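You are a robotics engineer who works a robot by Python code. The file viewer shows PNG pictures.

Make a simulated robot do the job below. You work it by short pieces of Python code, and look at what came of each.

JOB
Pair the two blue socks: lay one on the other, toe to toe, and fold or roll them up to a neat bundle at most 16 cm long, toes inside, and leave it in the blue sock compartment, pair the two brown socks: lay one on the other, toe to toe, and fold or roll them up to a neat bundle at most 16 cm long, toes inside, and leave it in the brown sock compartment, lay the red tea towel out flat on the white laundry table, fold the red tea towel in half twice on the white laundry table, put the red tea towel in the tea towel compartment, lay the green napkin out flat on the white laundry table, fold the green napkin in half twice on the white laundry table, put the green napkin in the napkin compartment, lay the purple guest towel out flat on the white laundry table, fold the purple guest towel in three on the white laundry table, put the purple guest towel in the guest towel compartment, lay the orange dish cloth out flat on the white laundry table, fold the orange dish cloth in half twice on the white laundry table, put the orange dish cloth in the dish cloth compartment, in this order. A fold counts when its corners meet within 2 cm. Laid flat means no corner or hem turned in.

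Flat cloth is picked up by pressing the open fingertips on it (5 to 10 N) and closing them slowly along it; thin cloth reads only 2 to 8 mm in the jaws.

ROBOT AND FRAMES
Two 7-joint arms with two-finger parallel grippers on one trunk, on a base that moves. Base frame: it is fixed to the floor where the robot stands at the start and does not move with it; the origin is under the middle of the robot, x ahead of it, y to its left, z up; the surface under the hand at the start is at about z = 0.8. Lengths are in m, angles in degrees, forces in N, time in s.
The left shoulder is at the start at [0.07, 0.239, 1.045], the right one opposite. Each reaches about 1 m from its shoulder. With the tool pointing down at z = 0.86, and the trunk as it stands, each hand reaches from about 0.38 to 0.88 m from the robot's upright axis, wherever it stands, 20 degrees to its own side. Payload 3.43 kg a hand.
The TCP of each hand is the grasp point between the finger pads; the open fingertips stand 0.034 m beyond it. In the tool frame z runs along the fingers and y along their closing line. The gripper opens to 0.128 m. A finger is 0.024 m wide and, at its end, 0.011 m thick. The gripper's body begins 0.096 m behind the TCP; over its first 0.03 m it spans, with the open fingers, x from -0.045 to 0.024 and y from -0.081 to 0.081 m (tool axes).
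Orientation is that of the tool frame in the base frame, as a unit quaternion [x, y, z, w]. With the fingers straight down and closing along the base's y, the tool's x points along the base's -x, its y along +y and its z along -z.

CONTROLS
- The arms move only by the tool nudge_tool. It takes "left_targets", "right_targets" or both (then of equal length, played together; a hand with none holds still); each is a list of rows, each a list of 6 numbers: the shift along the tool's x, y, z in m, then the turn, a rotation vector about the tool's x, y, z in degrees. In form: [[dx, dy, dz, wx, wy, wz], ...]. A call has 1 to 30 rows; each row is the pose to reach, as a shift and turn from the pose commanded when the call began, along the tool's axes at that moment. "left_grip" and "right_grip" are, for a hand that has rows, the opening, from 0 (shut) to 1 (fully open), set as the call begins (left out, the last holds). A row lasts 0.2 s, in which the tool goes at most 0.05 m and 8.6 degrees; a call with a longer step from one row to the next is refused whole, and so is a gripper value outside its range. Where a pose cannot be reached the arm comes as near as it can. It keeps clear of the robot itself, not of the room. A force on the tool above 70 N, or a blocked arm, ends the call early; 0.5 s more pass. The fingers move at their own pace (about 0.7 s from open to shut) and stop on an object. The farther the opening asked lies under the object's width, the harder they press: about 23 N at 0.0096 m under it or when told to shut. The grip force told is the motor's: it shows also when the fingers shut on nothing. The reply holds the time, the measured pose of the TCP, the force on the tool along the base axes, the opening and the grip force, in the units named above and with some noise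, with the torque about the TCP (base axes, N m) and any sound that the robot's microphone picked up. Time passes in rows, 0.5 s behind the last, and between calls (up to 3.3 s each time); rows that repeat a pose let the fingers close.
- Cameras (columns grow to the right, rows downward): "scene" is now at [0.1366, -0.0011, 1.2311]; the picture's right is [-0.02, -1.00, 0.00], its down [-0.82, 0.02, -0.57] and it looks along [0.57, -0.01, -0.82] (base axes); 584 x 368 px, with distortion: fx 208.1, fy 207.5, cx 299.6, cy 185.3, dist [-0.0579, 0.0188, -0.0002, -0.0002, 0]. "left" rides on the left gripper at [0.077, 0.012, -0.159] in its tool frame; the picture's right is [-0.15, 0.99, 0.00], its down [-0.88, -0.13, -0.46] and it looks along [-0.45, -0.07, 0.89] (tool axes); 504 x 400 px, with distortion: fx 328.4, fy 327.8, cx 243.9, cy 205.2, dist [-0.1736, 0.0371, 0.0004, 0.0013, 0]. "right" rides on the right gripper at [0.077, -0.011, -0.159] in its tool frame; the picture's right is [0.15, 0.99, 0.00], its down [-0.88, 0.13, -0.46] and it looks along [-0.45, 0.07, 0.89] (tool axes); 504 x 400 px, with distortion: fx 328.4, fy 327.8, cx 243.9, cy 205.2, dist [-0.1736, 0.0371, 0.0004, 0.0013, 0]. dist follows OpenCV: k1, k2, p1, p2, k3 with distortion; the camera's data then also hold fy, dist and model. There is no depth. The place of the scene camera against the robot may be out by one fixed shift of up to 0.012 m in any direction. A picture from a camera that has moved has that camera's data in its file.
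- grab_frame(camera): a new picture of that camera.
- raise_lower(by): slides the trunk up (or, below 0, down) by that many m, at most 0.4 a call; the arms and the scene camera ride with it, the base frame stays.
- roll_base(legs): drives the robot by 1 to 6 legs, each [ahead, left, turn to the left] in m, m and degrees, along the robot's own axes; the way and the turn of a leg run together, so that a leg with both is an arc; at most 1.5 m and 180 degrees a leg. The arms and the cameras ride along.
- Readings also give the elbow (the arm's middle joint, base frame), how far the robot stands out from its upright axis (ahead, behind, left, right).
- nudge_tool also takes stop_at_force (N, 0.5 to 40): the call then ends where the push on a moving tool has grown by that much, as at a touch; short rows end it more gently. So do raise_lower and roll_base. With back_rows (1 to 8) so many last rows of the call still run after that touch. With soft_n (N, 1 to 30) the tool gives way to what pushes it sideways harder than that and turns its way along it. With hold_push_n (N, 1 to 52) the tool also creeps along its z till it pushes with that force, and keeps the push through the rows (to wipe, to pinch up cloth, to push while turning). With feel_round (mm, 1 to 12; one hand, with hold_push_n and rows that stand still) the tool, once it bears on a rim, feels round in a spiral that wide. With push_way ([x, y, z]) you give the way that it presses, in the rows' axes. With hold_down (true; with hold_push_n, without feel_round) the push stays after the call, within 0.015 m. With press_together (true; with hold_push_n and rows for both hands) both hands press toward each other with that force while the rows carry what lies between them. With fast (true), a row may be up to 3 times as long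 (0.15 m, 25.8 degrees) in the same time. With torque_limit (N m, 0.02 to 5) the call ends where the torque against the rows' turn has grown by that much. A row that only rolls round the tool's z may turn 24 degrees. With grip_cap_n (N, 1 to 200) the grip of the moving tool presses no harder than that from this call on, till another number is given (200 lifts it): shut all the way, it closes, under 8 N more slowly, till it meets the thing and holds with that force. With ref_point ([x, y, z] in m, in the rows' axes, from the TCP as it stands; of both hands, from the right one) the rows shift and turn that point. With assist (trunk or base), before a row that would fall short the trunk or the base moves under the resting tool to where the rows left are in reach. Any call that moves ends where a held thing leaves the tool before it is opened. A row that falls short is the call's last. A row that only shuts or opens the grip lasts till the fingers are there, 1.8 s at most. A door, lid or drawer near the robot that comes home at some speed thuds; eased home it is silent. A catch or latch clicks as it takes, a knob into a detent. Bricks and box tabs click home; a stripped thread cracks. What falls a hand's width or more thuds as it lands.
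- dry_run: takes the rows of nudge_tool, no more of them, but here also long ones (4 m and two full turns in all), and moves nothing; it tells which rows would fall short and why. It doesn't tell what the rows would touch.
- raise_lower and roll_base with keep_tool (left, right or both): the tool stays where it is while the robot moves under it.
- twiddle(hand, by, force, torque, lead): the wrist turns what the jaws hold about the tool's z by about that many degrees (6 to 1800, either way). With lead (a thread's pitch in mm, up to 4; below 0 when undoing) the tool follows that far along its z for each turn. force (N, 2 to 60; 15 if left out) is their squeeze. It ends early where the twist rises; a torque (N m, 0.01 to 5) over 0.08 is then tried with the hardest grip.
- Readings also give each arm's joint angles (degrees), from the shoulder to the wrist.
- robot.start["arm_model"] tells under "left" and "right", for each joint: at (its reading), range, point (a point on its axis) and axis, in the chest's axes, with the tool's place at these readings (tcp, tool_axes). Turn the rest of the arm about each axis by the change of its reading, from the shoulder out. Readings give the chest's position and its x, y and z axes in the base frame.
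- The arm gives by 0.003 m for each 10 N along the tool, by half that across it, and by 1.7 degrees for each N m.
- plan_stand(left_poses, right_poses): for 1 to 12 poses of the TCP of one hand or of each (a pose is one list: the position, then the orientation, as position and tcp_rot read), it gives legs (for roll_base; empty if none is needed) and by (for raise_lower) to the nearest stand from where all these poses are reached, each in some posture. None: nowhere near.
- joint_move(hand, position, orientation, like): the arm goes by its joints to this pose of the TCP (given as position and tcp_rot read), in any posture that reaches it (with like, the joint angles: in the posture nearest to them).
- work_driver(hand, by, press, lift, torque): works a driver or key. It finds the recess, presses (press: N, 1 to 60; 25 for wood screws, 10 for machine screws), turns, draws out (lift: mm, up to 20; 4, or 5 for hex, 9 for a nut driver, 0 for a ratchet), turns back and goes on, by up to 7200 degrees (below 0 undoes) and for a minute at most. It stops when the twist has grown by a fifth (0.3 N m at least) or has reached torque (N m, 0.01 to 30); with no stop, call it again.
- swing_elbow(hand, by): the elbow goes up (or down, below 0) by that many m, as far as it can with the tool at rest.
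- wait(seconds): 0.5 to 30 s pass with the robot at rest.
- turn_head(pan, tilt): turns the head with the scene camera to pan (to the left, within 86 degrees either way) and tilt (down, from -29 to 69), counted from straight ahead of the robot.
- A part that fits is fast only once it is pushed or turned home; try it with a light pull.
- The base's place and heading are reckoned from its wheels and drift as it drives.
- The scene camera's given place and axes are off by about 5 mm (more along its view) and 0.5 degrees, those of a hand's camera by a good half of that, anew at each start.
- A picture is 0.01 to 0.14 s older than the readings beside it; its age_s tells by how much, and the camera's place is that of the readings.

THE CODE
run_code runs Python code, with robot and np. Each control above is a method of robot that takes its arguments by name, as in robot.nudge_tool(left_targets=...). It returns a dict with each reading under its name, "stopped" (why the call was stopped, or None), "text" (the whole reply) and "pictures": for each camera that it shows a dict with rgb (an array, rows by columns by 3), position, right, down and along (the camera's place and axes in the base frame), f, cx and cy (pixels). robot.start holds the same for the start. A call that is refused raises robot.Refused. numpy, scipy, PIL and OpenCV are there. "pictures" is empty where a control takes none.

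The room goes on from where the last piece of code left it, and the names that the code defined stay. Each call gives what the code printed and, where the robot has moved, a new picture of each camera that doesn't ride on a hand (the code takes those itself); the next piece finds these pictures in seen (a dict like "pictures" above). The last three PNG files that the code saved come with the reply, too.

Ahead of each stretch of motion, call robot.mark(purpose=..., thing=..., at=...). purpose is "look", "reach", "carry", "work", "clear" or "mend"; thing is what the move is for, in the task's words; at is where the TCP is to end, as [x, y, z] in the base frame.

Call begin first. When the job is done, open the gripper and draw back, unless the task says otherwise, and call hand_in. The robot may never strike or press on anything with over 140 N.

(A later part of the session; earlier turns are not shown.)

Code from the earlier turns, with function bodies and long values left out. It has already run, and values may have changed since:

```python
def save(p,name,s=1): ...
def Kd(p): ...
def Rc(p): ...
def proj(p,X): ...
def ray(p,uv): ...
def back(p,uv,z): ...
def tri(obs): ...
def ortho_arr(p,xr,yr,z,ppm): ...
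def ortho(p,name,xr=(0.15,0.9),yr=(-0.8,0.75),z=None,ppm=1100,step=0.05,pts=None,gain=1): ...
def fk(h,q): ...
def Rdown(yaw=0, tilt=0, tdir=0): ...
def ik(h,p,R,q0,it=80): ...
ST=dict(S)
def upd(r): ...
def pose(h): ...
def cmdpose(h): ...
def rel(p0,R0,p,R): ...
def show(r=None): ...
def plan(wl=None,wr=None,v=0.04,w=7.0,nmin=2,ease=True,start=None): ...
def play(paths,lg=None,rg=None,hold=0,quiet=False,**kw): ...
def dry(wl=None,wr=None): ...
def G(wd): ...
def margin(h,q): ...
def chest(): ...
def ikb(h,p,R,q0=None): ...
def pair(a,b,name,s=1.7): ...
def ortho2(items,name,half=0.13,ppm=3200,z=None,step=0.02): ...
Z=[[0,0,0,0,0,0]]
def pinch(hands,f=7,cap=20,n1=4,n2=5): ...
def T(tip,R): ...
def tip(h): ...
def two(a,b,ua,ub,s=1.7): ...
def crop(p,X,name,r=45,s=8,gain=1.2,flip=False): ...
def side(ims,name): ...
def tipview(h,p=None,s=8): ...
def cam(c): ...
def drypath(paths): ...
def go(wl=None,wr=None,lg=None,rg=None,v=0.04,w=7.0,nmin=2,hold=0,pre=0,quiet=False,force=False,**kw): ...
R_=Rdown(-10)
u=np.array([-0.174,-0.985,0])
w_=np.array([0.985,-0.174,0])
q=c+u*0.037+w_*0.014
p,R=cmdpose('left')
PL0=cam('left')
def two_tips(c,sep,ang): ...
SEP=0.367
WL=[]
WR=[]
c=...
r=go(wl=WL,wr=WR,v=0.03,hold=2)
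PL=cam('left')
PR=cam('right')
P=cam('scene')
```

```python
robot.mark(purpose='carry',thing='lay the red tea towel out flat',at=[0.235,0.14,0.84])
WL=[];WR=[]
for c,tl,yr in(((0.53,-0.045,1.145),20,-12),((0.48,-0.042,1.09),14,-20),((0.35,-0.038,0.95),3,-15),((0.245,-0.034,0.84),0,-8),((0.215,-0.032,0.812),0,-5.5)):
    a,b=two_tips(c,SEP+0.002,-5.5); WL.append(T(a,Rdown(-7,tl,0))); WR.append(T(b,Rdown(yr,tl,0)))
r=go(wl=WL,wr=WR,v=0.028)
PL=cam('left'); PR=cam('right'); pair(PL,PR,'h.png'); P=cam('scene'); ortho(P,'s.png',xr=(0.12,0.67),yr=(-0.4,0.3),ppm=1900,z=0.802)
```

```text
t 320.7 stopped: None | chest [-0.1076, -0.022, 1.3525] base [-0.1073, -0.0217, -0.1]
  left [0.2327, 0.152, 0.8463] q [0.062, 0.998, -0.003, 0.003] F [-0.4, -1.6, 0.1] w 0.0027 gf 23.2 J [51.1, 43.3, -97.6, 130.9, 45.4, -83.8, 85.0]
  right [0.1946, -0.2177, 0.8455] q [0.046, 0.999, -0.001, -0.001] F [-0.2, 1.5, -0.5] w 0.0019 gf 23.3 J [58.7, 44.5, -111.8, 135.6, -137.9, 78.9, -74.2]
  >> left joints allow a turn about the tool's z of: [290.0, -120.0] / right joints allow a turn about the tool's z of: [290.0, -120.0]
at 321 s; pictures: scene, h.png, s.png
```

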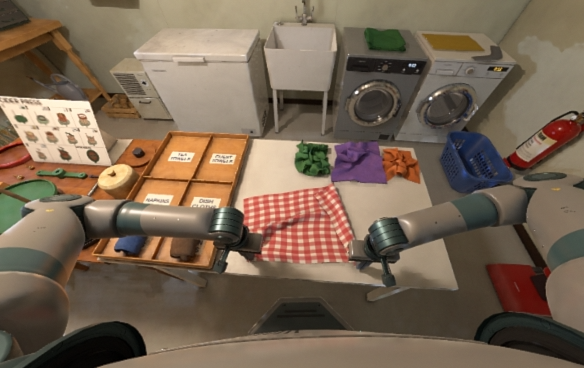

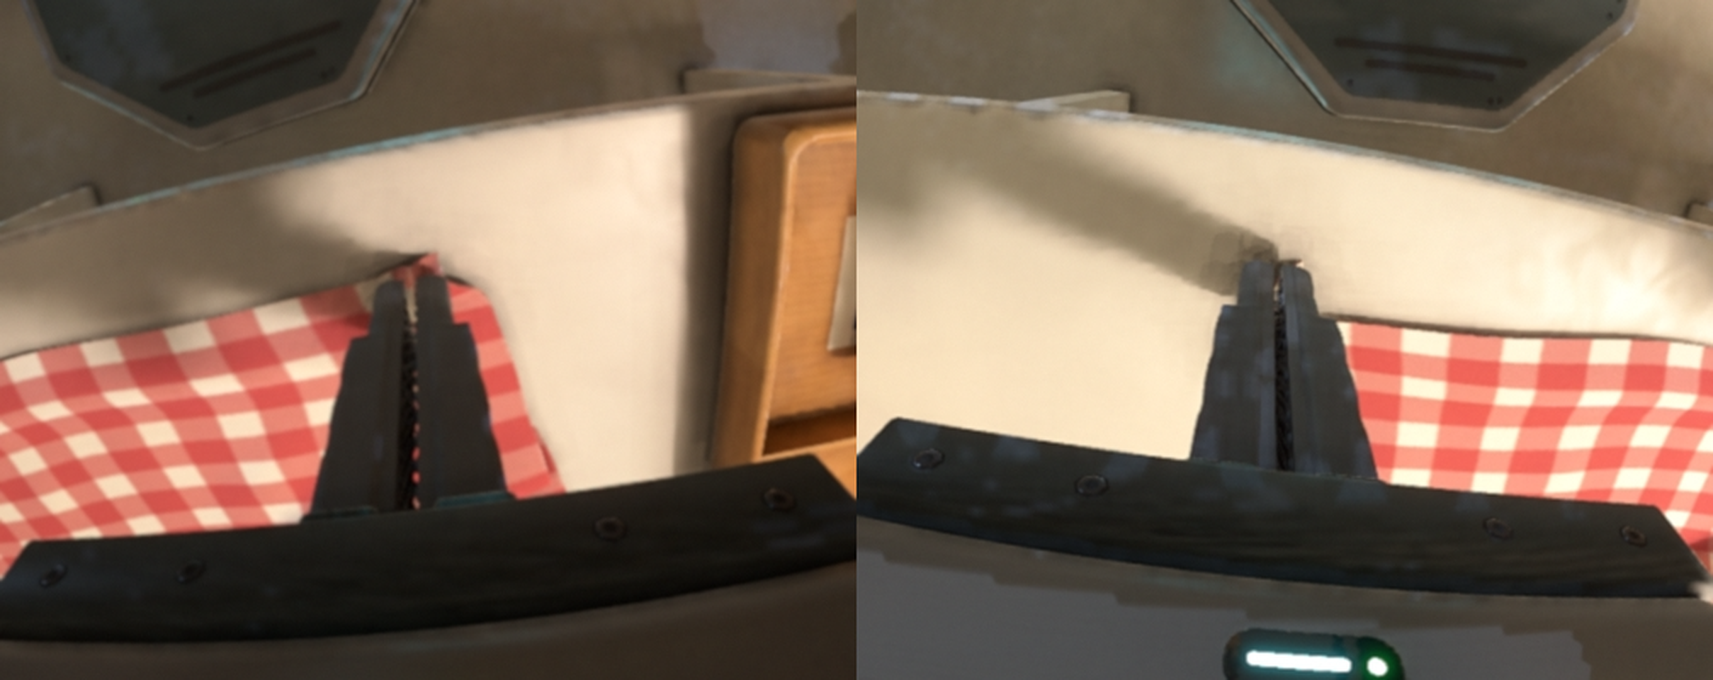

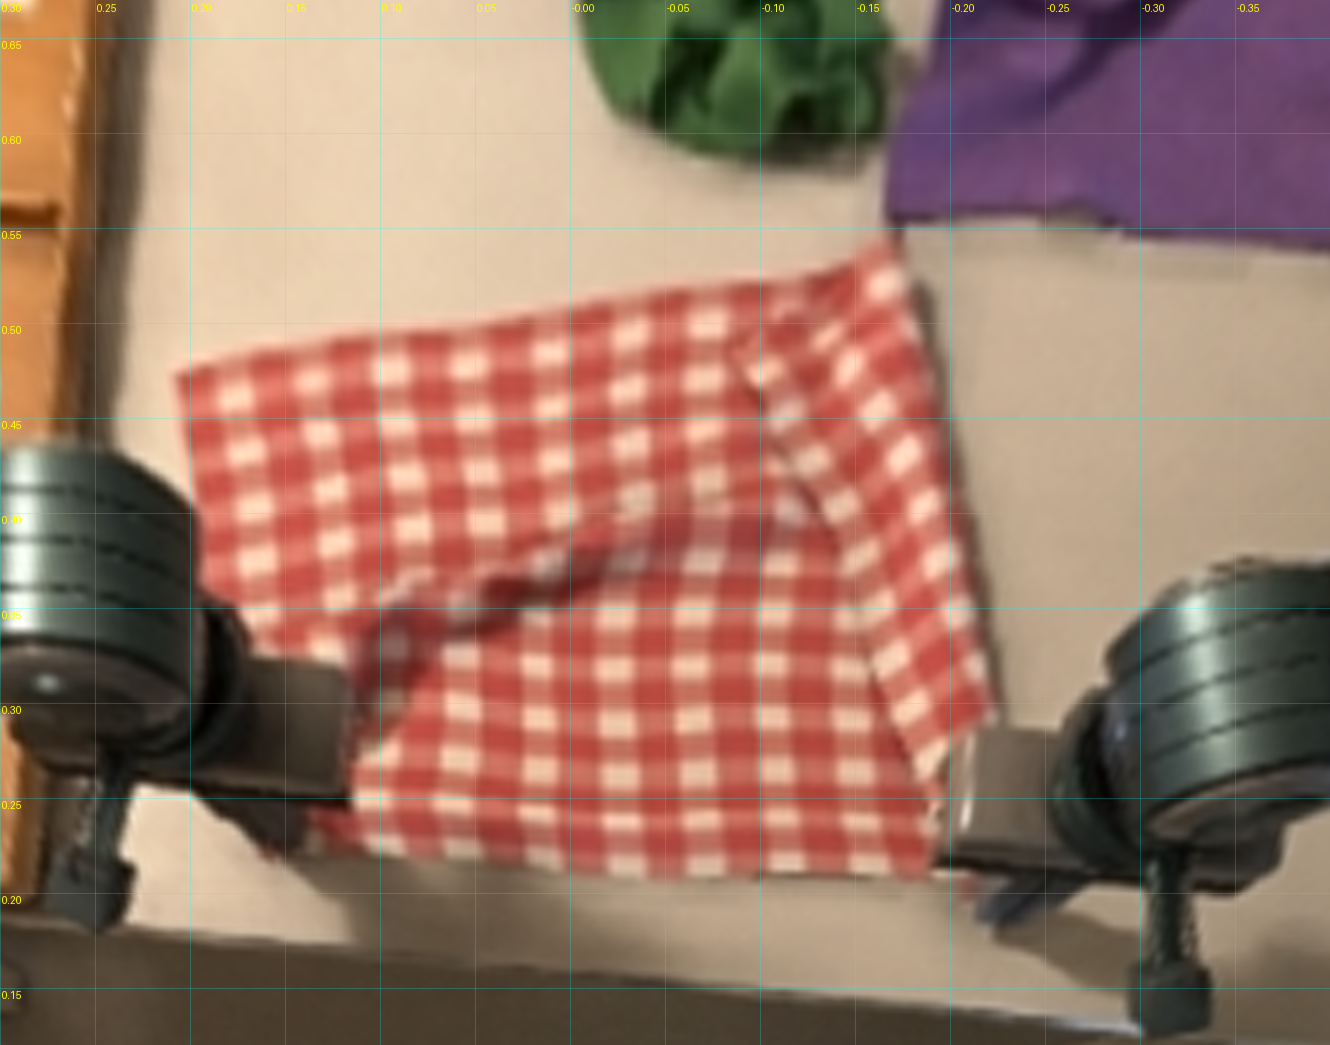

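```python
robot.mark(purpose='clear',thing='red tea towel',at=[0.233,0.152,0.84])
pl,Rl=pose('left'); pr,Rr=pose('right')
r=go(wl=[(np.r_[pl[:2],0.840],Rl)],wr=[(np.r_[pr[:2],0.839],Rr)],v=0.01,quiet=True)
r=upd(robot.nudge_tool(left_targets=Z*3,right_targets=Z*3,left_grip=G(0.05),right_grip=G(0.03))); show(r)
PL=cam('left'); PR=cam('right'); pair(PL,PR,'h.png')
```

```text
t 323.4 stopped: None | chest [-0.1075, -0.022, 1.3525] base [-0.1073, -0.0217, -0.1]
  left [0.2338, 0.1516, 0.8394] q [0.063, 0.998, -0.003, 0.001] F [-0.7, -0.2, 0.2] w 0.0498 gf 0.1 J [50.6, 43.1, -97.7, 129.9, 45.1, -83.2, 84.5]
  right [0.1951, -0.2167, 0.8397] q [0.046, 0.999, -0.002, -0.001] F [-1.0, -0.4, -0.5] w 0.03 gf 0.1 J [58.1, 44.4, -112.1, 134.8, -138.5, 78.4, -74.5]
  >> left joints allow a turn about the tool's z of: [290.0, -130.0] / right joints allow a turn about the tool's z of: [300.0, -120.0]
at 323 s; pictures: scene, h.png
```

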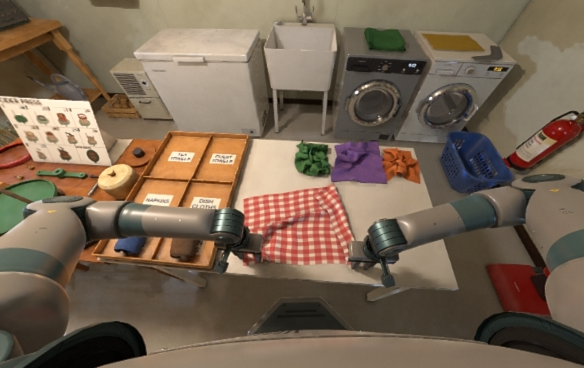

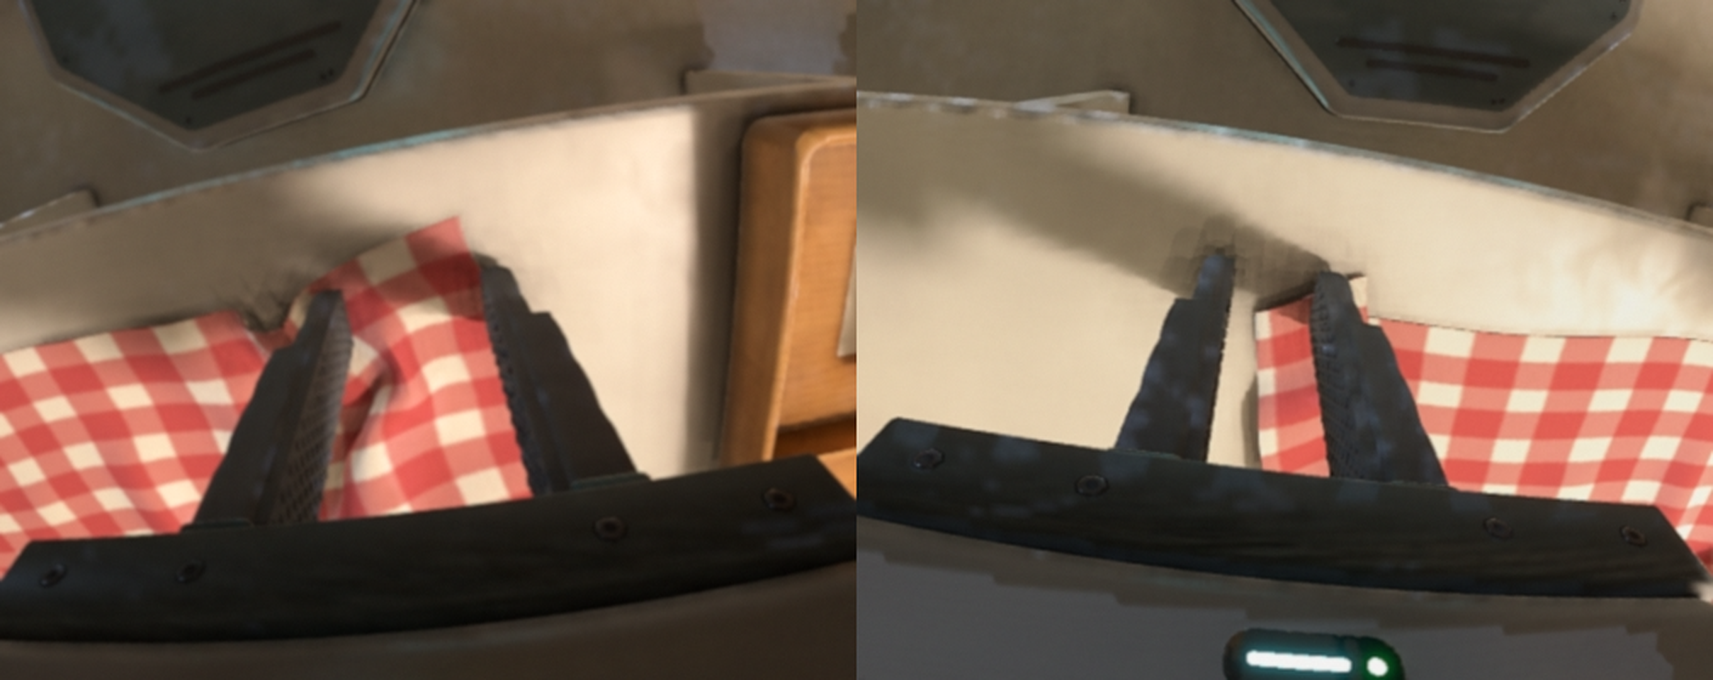

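```python
s=cam('scene'); l=cam('left'); r=cam('right')
save(s,'s.png',2)
ortho(s,'o.png',(0.1,0.85),(-0.65,0.3),0.802,1100,0.05)
pair(l,r,'lr.png')
print(pose('left'),pose('right'))
```

```text
(array([0.2338, 0.1516, 0.8394]), array([[-0.99205987,  0.12575614,  0.00161803],
       [ 0.12574414,  0.99204386, -0.0061141 ],
       [-0.00237404, -0.0058621 , -0.99998   ]])) (array([ 0.1951, -0.2167,  0.8397]), array([[-0.99576652,  0.09189279, -0.00218173],
       [ 0.09190079,  0.99576052, -0.00390352],
       [ 0.00181378, -0.0040875 , -0.99999   ]]))
at 323 s; pictures: s.png, o.png, lr.png
```

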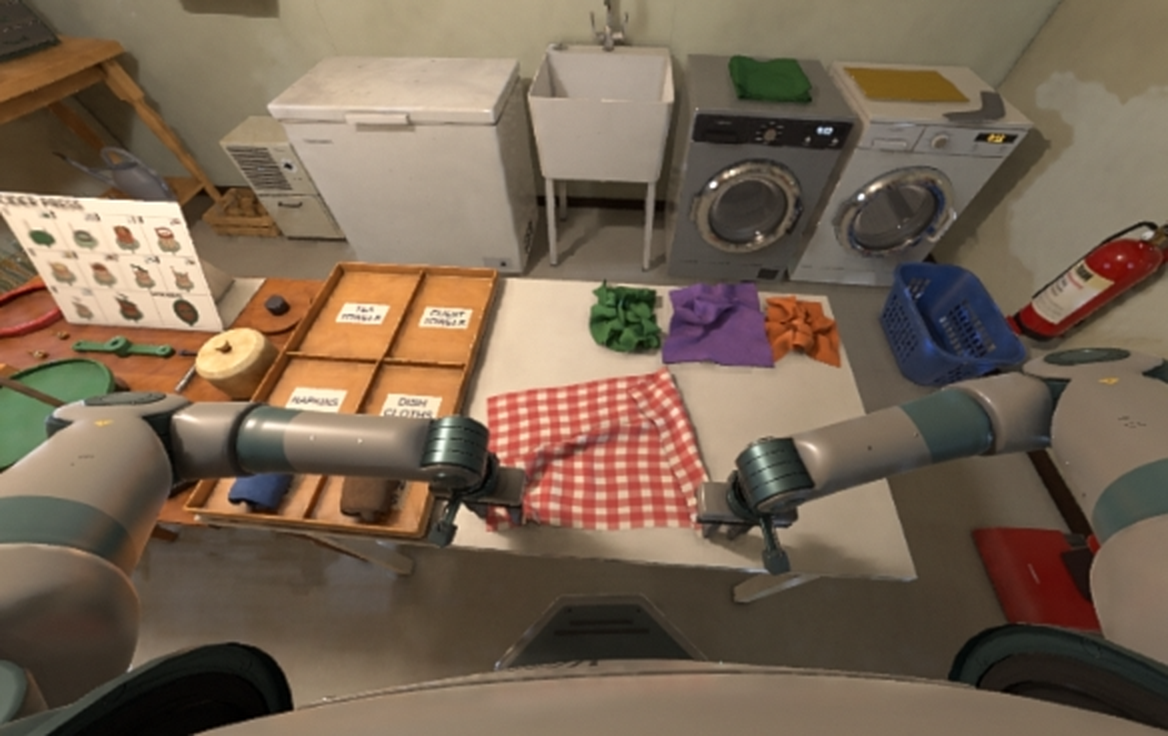

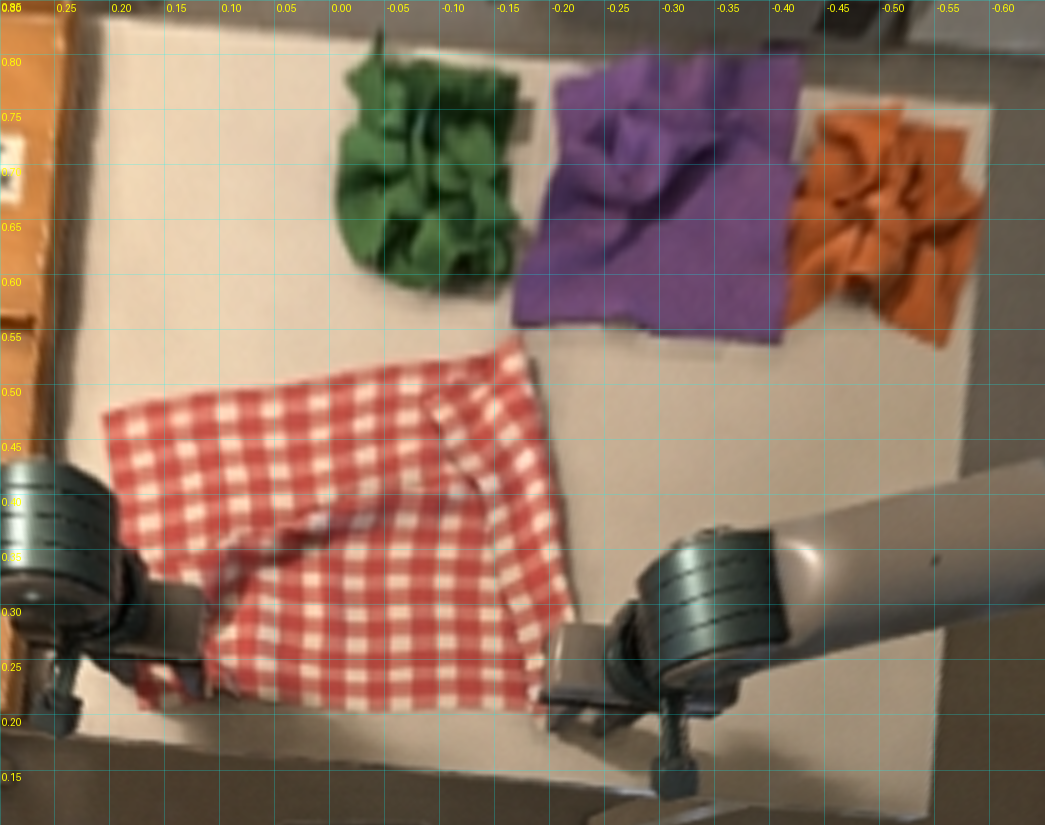

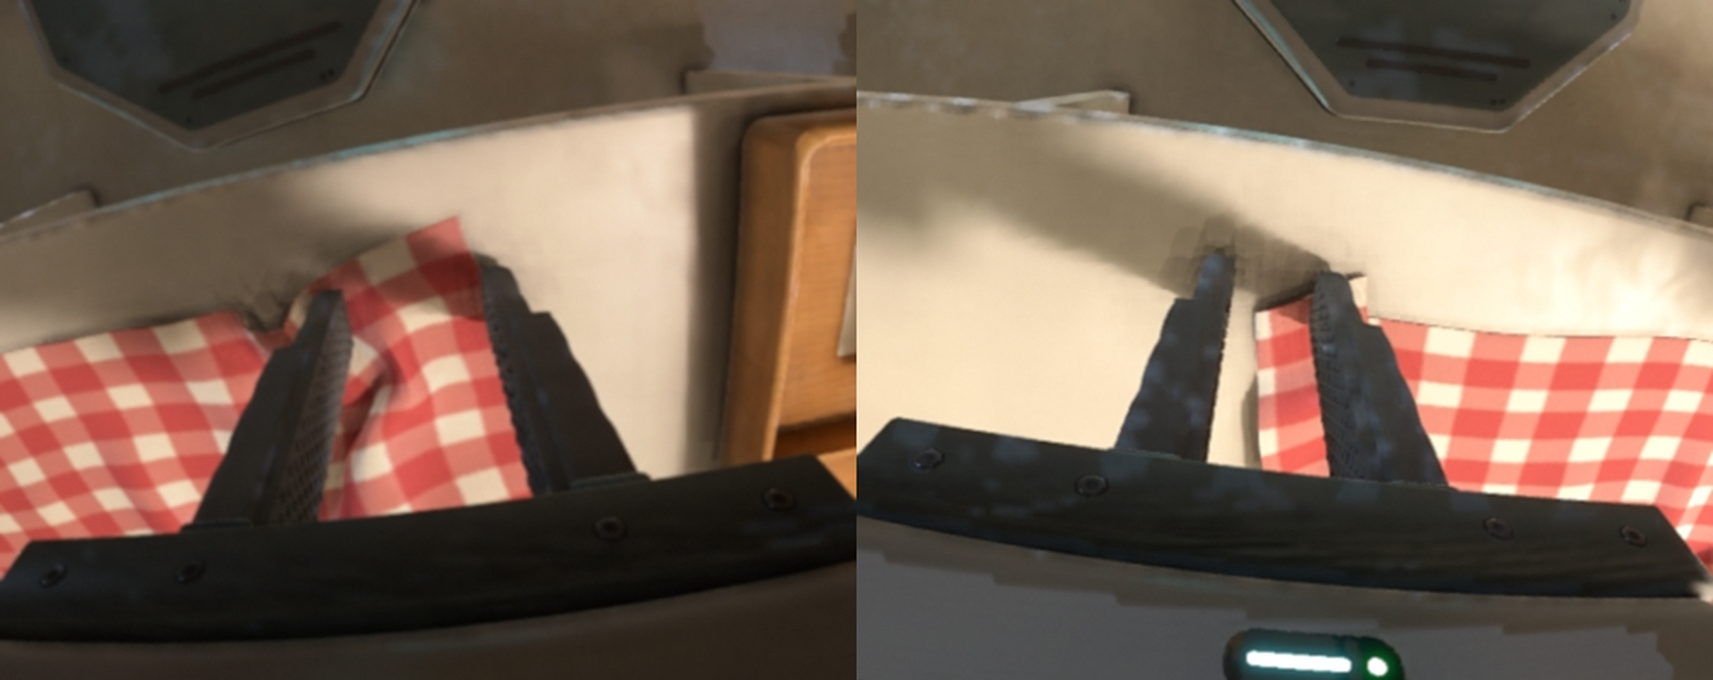

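```python
robot.mark(purpose='reach',thing='red tea towel',at=[0.45,0.185,0.87])
pl,Rl=cmdpose('left'); pr,Rr=cmdpose('right')
wl=[(pl+[0.0,0.004,0.04],Rl),T([0.35,0.175,0.875],Rdown(-5)),T([0.447,0.183,0.84],Rdown(-5))]
wr=[(pr+[0,-0.003,0.04],Rr),T([0.22,-0.08,0.885],Rdown(0)),T([0.245,0.06,0.875],Rdown(10))]
go(wl,wr,v=0.04)
s=cam('scene'); l=cam('left'); r=cam('right')
ortho(s,'o.png',(0.1,0.65),(-0.35,0.3),0.802,1500,0.05)
pair(l,r,'lr.png')
```

```text
t 326.7 stopped: None | chest [-0.1062, -0.0192, 1.3516] base [-0.1073, -0.0217, -0.1]
  left [0.4458, 0.184, 0.8735] q [0.043, 0.999, 0.002, 0.001] F [-0.6, -0.1, -0.5] w 0.0498 gf 0.0 J [63.2, 39.6, -89.5, 101.4, 65.8, -78.2, 59.5]
  right [0.2447, 0.0576, 0.9097] q [-0.086, 0.996, 0.001, -0.002] F [0.0, -0.2, 0.0] w 0.03 gf 0.0 J [66.2, 4.3, -101.9, 115.0, -117.3, 88.2, -76.5]
  >> left joints allow a turn about the tool's z of: [240.0, -120.0] / right joints allow a turn about the tool's z of: [270.0, -120.0]
at 327 s; pictures: scene, o.png, lr.png
```

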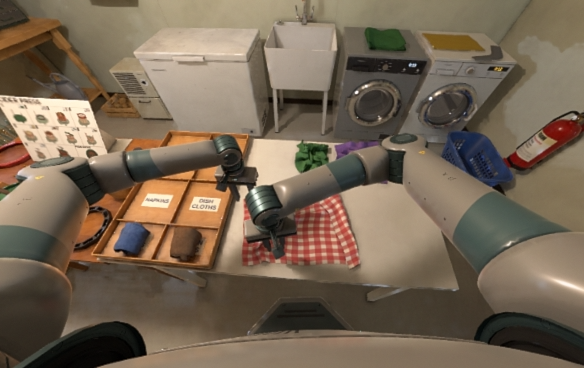

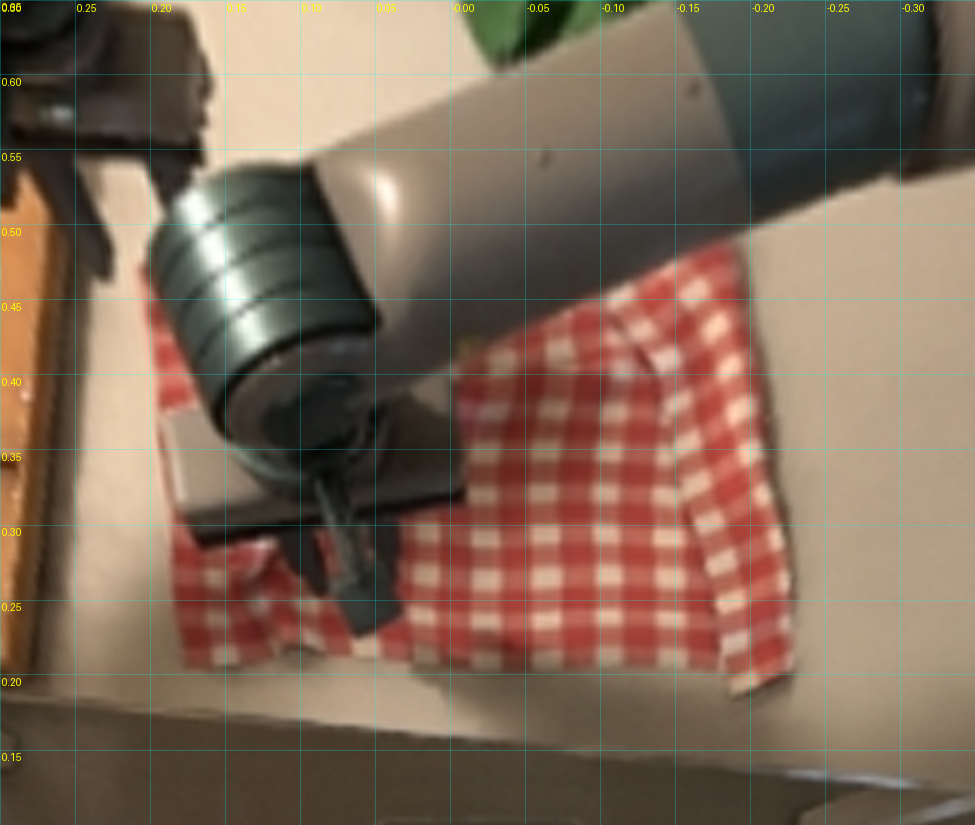

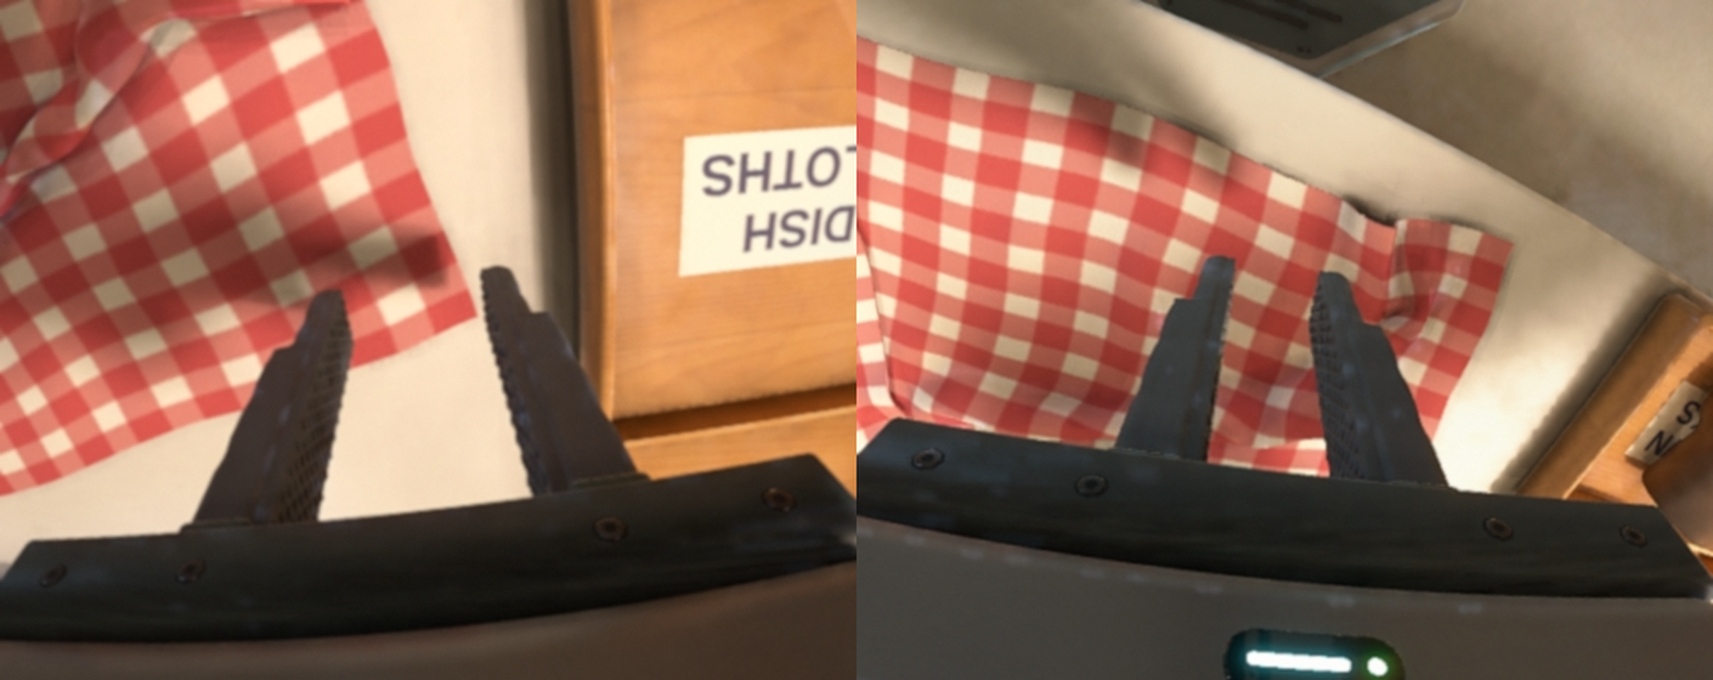

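```python
ortho(l,'o1.png',(0.15,0.55),(-0.1,0.28),0.802,2200,0.05)
ortho(r,'o2.png',(0.15,0.45),(-0.25,0.25),0.802,2200,0.05)
```

```text
at 327 s; pictures: o1.png, o2.png
```

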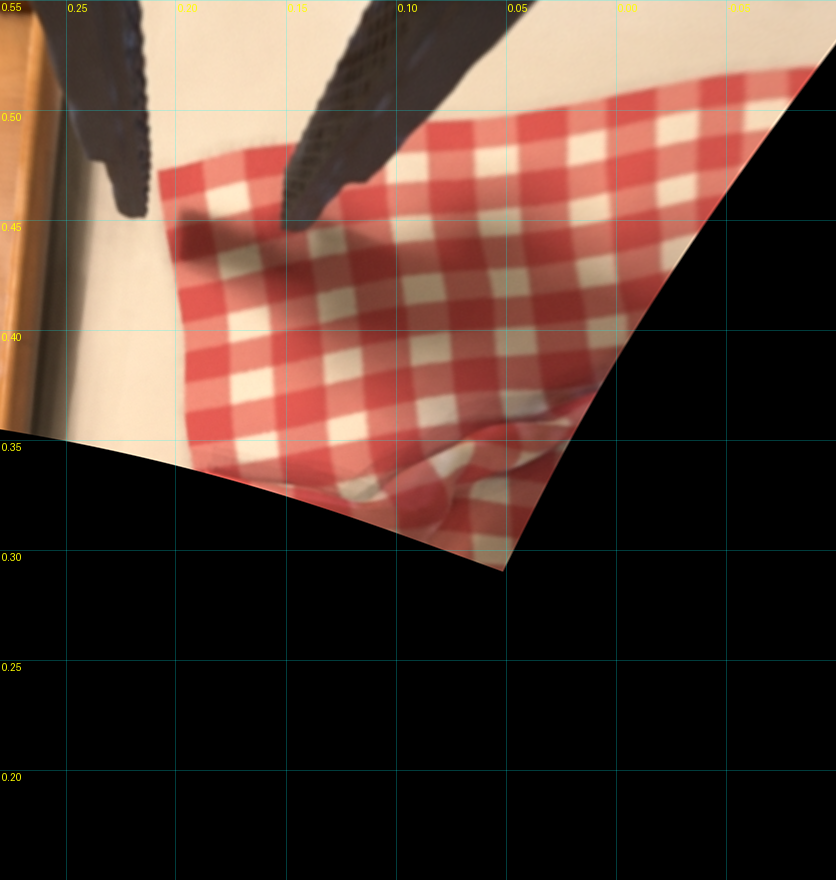

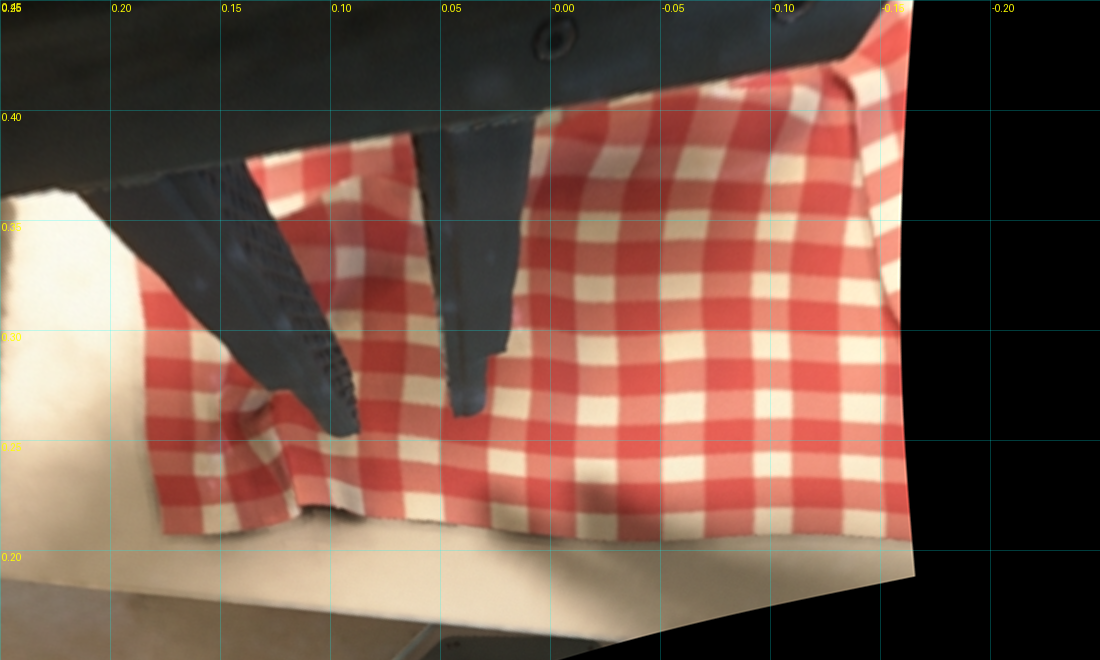

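```python
robot.mark(purpose='reach',thing='red tea towel',at=[0.455,0.186,0.84])
wl=[T([0.452,0.185,0.825],Rdown(-2)),T([0.455,0.186,0.807],Rdown(0))]
wr=[T([0.235,0.105,0.845],Rdown(3)),T([0.230,0.116,0.808],Rdown(0))]
dry(None,wr+[T([0.230,0.135,0.803],Rdown(0))])
go(wl,wr,lg=0.0,rg=G(0.064),v=0.025,grip_cap_n=20)
l=cam('left'); r=cam('right')
pair(l,r,'lr.png')
```

```text
every row is in reach
t 328.8 stopped: None | chest [-0.1063, -0.0188, 1.3521] base [-0.1073, -0.0217, -0.1]
  left [0.4566, 0.1854, 0.8421] q [-0.002, 1.0, -0.001, -0.003] F [-0.1, 0.6, -0.5] w 0.0004 gf 0.0 J [61.1, 37.9, -90.0, 95.9, 65.0, -75.2, 61.8]
  right [0.2306, 0.117, 0.8425] q [-0.001, 1.0, 0.0, 0.002] F [0.2, 0.5, 0.2] w 0.0637 gf 0.0 J [59.1, -3.3, -105.1, 102.2, -123.5, 85.4, -69.2]
  >> left joints allow a turn about the tool's z of: [240.0, -160.0] / right joints allow a turn about the tool's z of: [280.0, -120.0]
at 329 s; pictures: scene, lr.png
```

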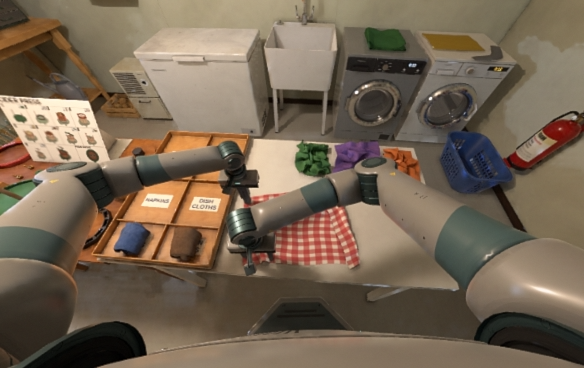

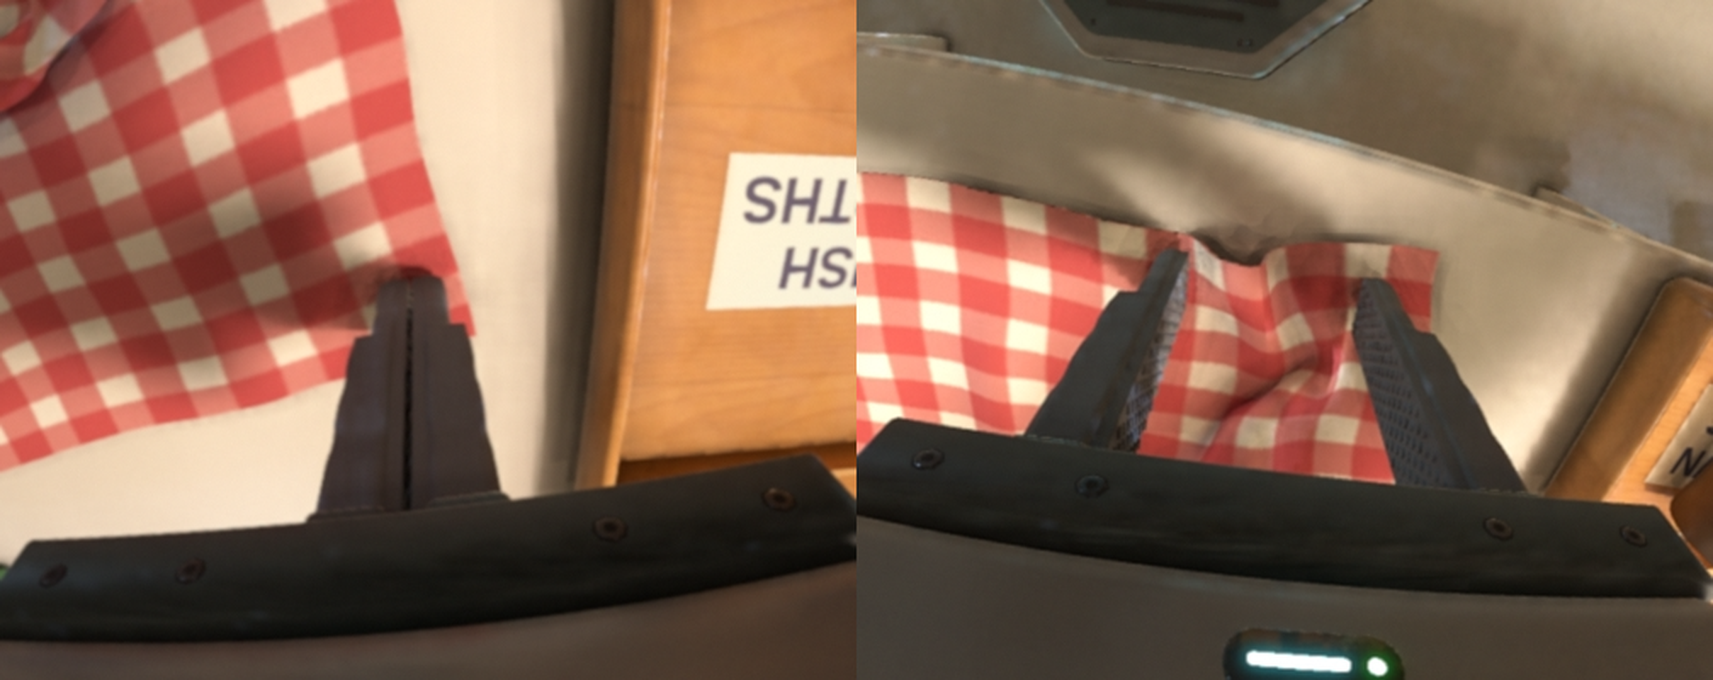

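```python
robot.mark(purpose='work',thing='red tea towel',at=[0.533,0.186,0.835])
r=upd(robot.nudge_tool(left_targets=Z*4,right_targets=Z*4,hold_push_n=4)); show(r)
n=8
u=np.linspace(0,1,n+1)[1:]
L=[[-0.074*a,0,0,0,0,0] for a in u]
R_=[[0,0.012*min(1,a*4),0,0,0,0] for a in u]
r=upd(robot.nudge_tool(left_targets=L,right_targets=R_,right_grip=G(0.088),hold_push_n=4)); show(r)
l=cam('left'); rr=cam('right')
pair(l,rr,'lr.png')
```

```text
t 330.0 stopped: None | chest [-0.1067, -0.0188, 1.3521] base [-0.1073, -0.0217, -0.1]
  left [0.4555, 0.1848, 0.8349] q [-0.002, 1.0, -0.001, -0.004] F [0.2, 0.3, 1.6] w 0.0004 gf 0.0 J [60.7, 37.6, -90.1, 95.4, 64.7, -74.9, 61.6]
  right [0.2299, 0.116, 0.8388] q [-0.001, 1.0, 0.0, 0.002] F [0.5, -0.1, -0.6] w 0.0637 gf 0.0 J [58.7, -3.3, -105.5, 101.7, -123.9, 84.9, -69.4]
  >> left joints allow a turn about the tool's z of: [240.0, -160.0] / right joints allow a turn about the tool's z of: [190.0, -120.0]
t 332.2 stopped: None | chest [-0.1067, -0.0198, 1.3516] base [-0.1073, -0.0217, -0.1]
  left [0.5277, 0.1858, 0.836] q [-0.001, 1.0, -0.002, -0.004] F [-2.8, -0.2, 3.6] w 0.0004 gf 0.0 J [62.6, 31.7, -87.6, 79.6, 69.0, -74.3, 50.7]
  right [0.2299, 0.1292, 0.8361] q [0.001, 1.0, 0.0, 0.002] F [0.8, -0.5, 5.4] w 0.0877 gf 0.5 J [58.5, -4.9, -105.4, 99.4, -123.5, 84.6, -69.9]
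  >> left joints allow a turn about the tool's z of: [220.0, -130.0] / right joints allow a turn about the tool's z of: [180.0, -120.0]
at 332 s; pictures: scene, lr.png
```

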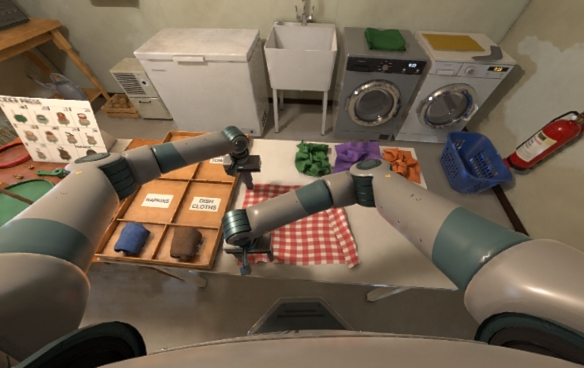

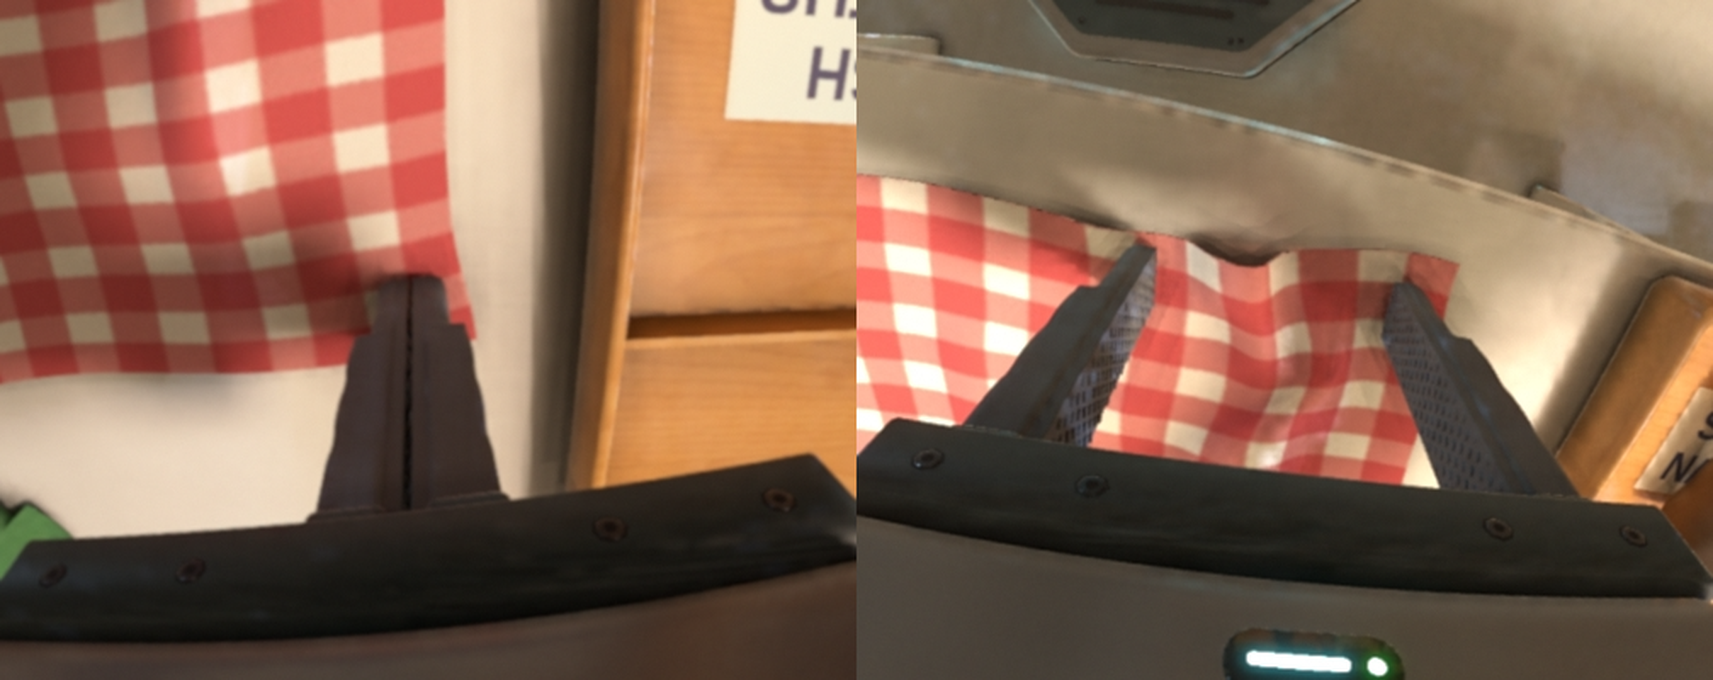

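```python
s=cam('scene')
ortho(s,'o.png',(0.1,0.65),(-0.35,0.3),0.802,1500,0.05)
ortho(l,'o1.png',(0.35,0.6),(-0.05,0.28),0.802,2500,0.05)
ortho(rr,'o2.png',(0.15,0.35),(-0.1,0.25),0.802,2500,0.05)
```

```text
at 332 s; pictures: o.png, o1.png, o2.png
```

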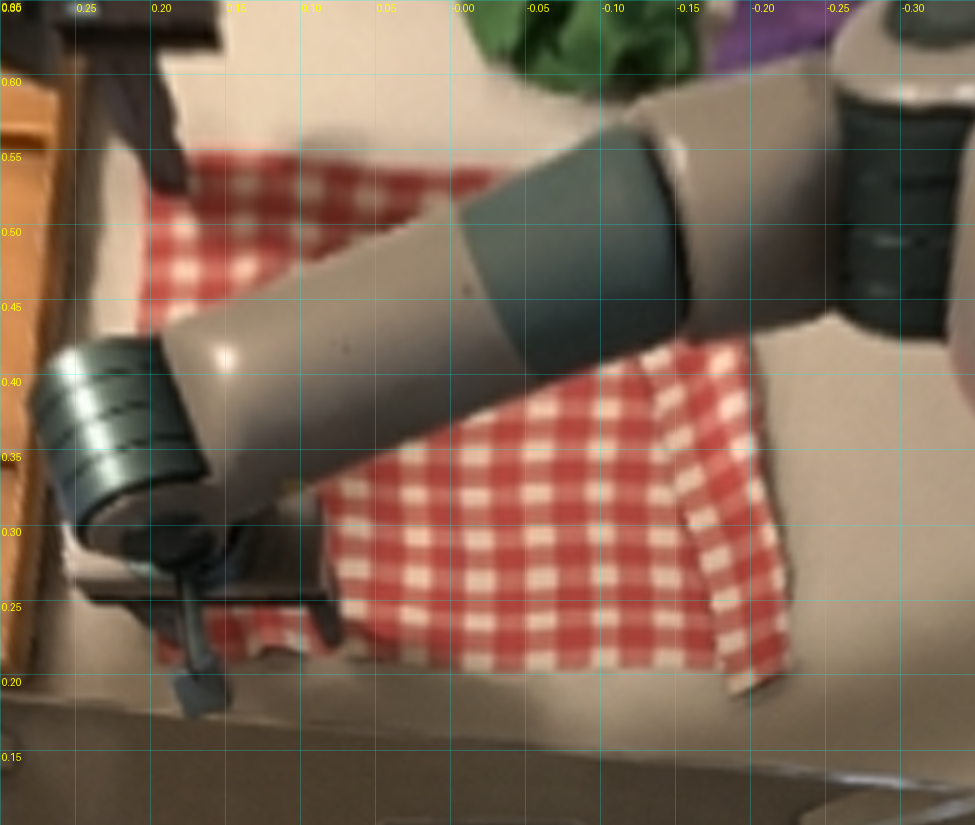

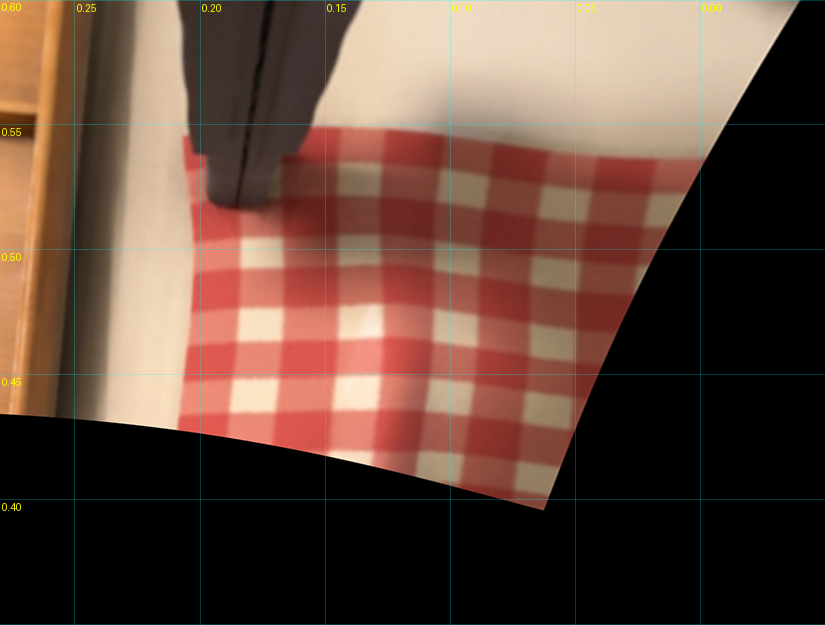

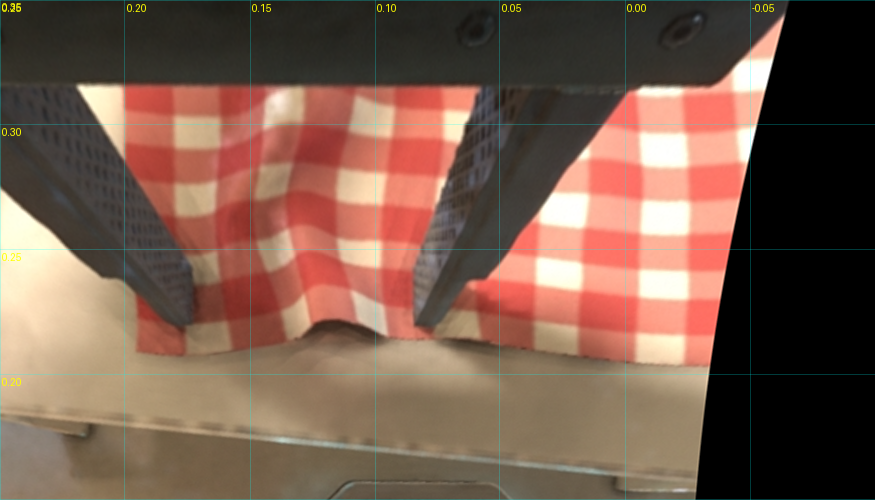

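```python
robot.mark(purpose='work',thing='red tea towel',at=[0.23,0.137,0.836])
r=upd(robot.nudge_tool(right_targets=[[0,0.004,0,0,0,0],[0,0.008,0,0,0,0]],right_grip=G(0.104),hold_push_n=4)); show(r)
robot.mark(purpose='reach',thing='red tea towel',at=[0.46,-0.06,0.91])
pr,Rr=cmdpose('right')
wr=[(pr+[0,0,0.035],Rr),T([0.30,0.02,0.875],Rdown(0)),T([0.46,-0.075,0.875],Rdown(0))]
go(None,wr,v=0.04)
s=cam('scene'); rr=cam('right')
ortho(s,'o.png',(0.1,0.65),(-0.35,0.3),0.802,1500,0.05)
ortho(rr,'o2.png',(0.3,0.62),(-0.3,0.1),0.802,2500,0.05)
```

```text
t 333.1 stopped: None | chest [-0.1064, -0.0199, 1.3516] base [-0.1073, -0.0218, -0.2]
  left [0.5281, 0.1858, 0.8359] q [-0.002, 1.0, -0.001, -0.003] F [-3.2, -1.7, 4.4] w 0.0004 gf 0.1 J [62.6, 31.7, -87.6, 79.7, 68.9, -74.2, 50.7]
  right [0.2307, 0.1363, 0.8364] q [0.003, 1.0, 0.0, 0.003] F [1.0, -1.5, 4.4] w 0.1038 gf 0.0 J [58.4, -5.9, -105.3, 98.3, -123.4, 84.7, -69.8]
  >> right joints allow a turn about the tool's z of: [180.0, -120.0]
t 335.9 stopped: None | chest [-0.1062, -0.0223, 1.3511] base [-0.1073, -0.0217, -0.1]
  left [0.5292, 0.1853, 0.8359] q [-0.002, 1.0, 0.0, -0.002] F [-0.2, 0.8, 3.2] w 0.0004 gf 0.1 J [62.5, 31.8, -87.7, 79.8, 68.7, -74.1, 50.9]
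  right [0.4627, -0.0731, 0.908] q [-0.003, 1.0, 0.0, -0.004] F [1.2, 0.6, 0.9] w 0.1039 gf 0.1 J [72.1, 20.7, -96.7, 94.0, -107.8, 78.5, -104.6]
  >> right joints allow a turn about the tool's z of: [300.0, -70.0]
at 336 s; pictures: scene, o.png, o2.png
```

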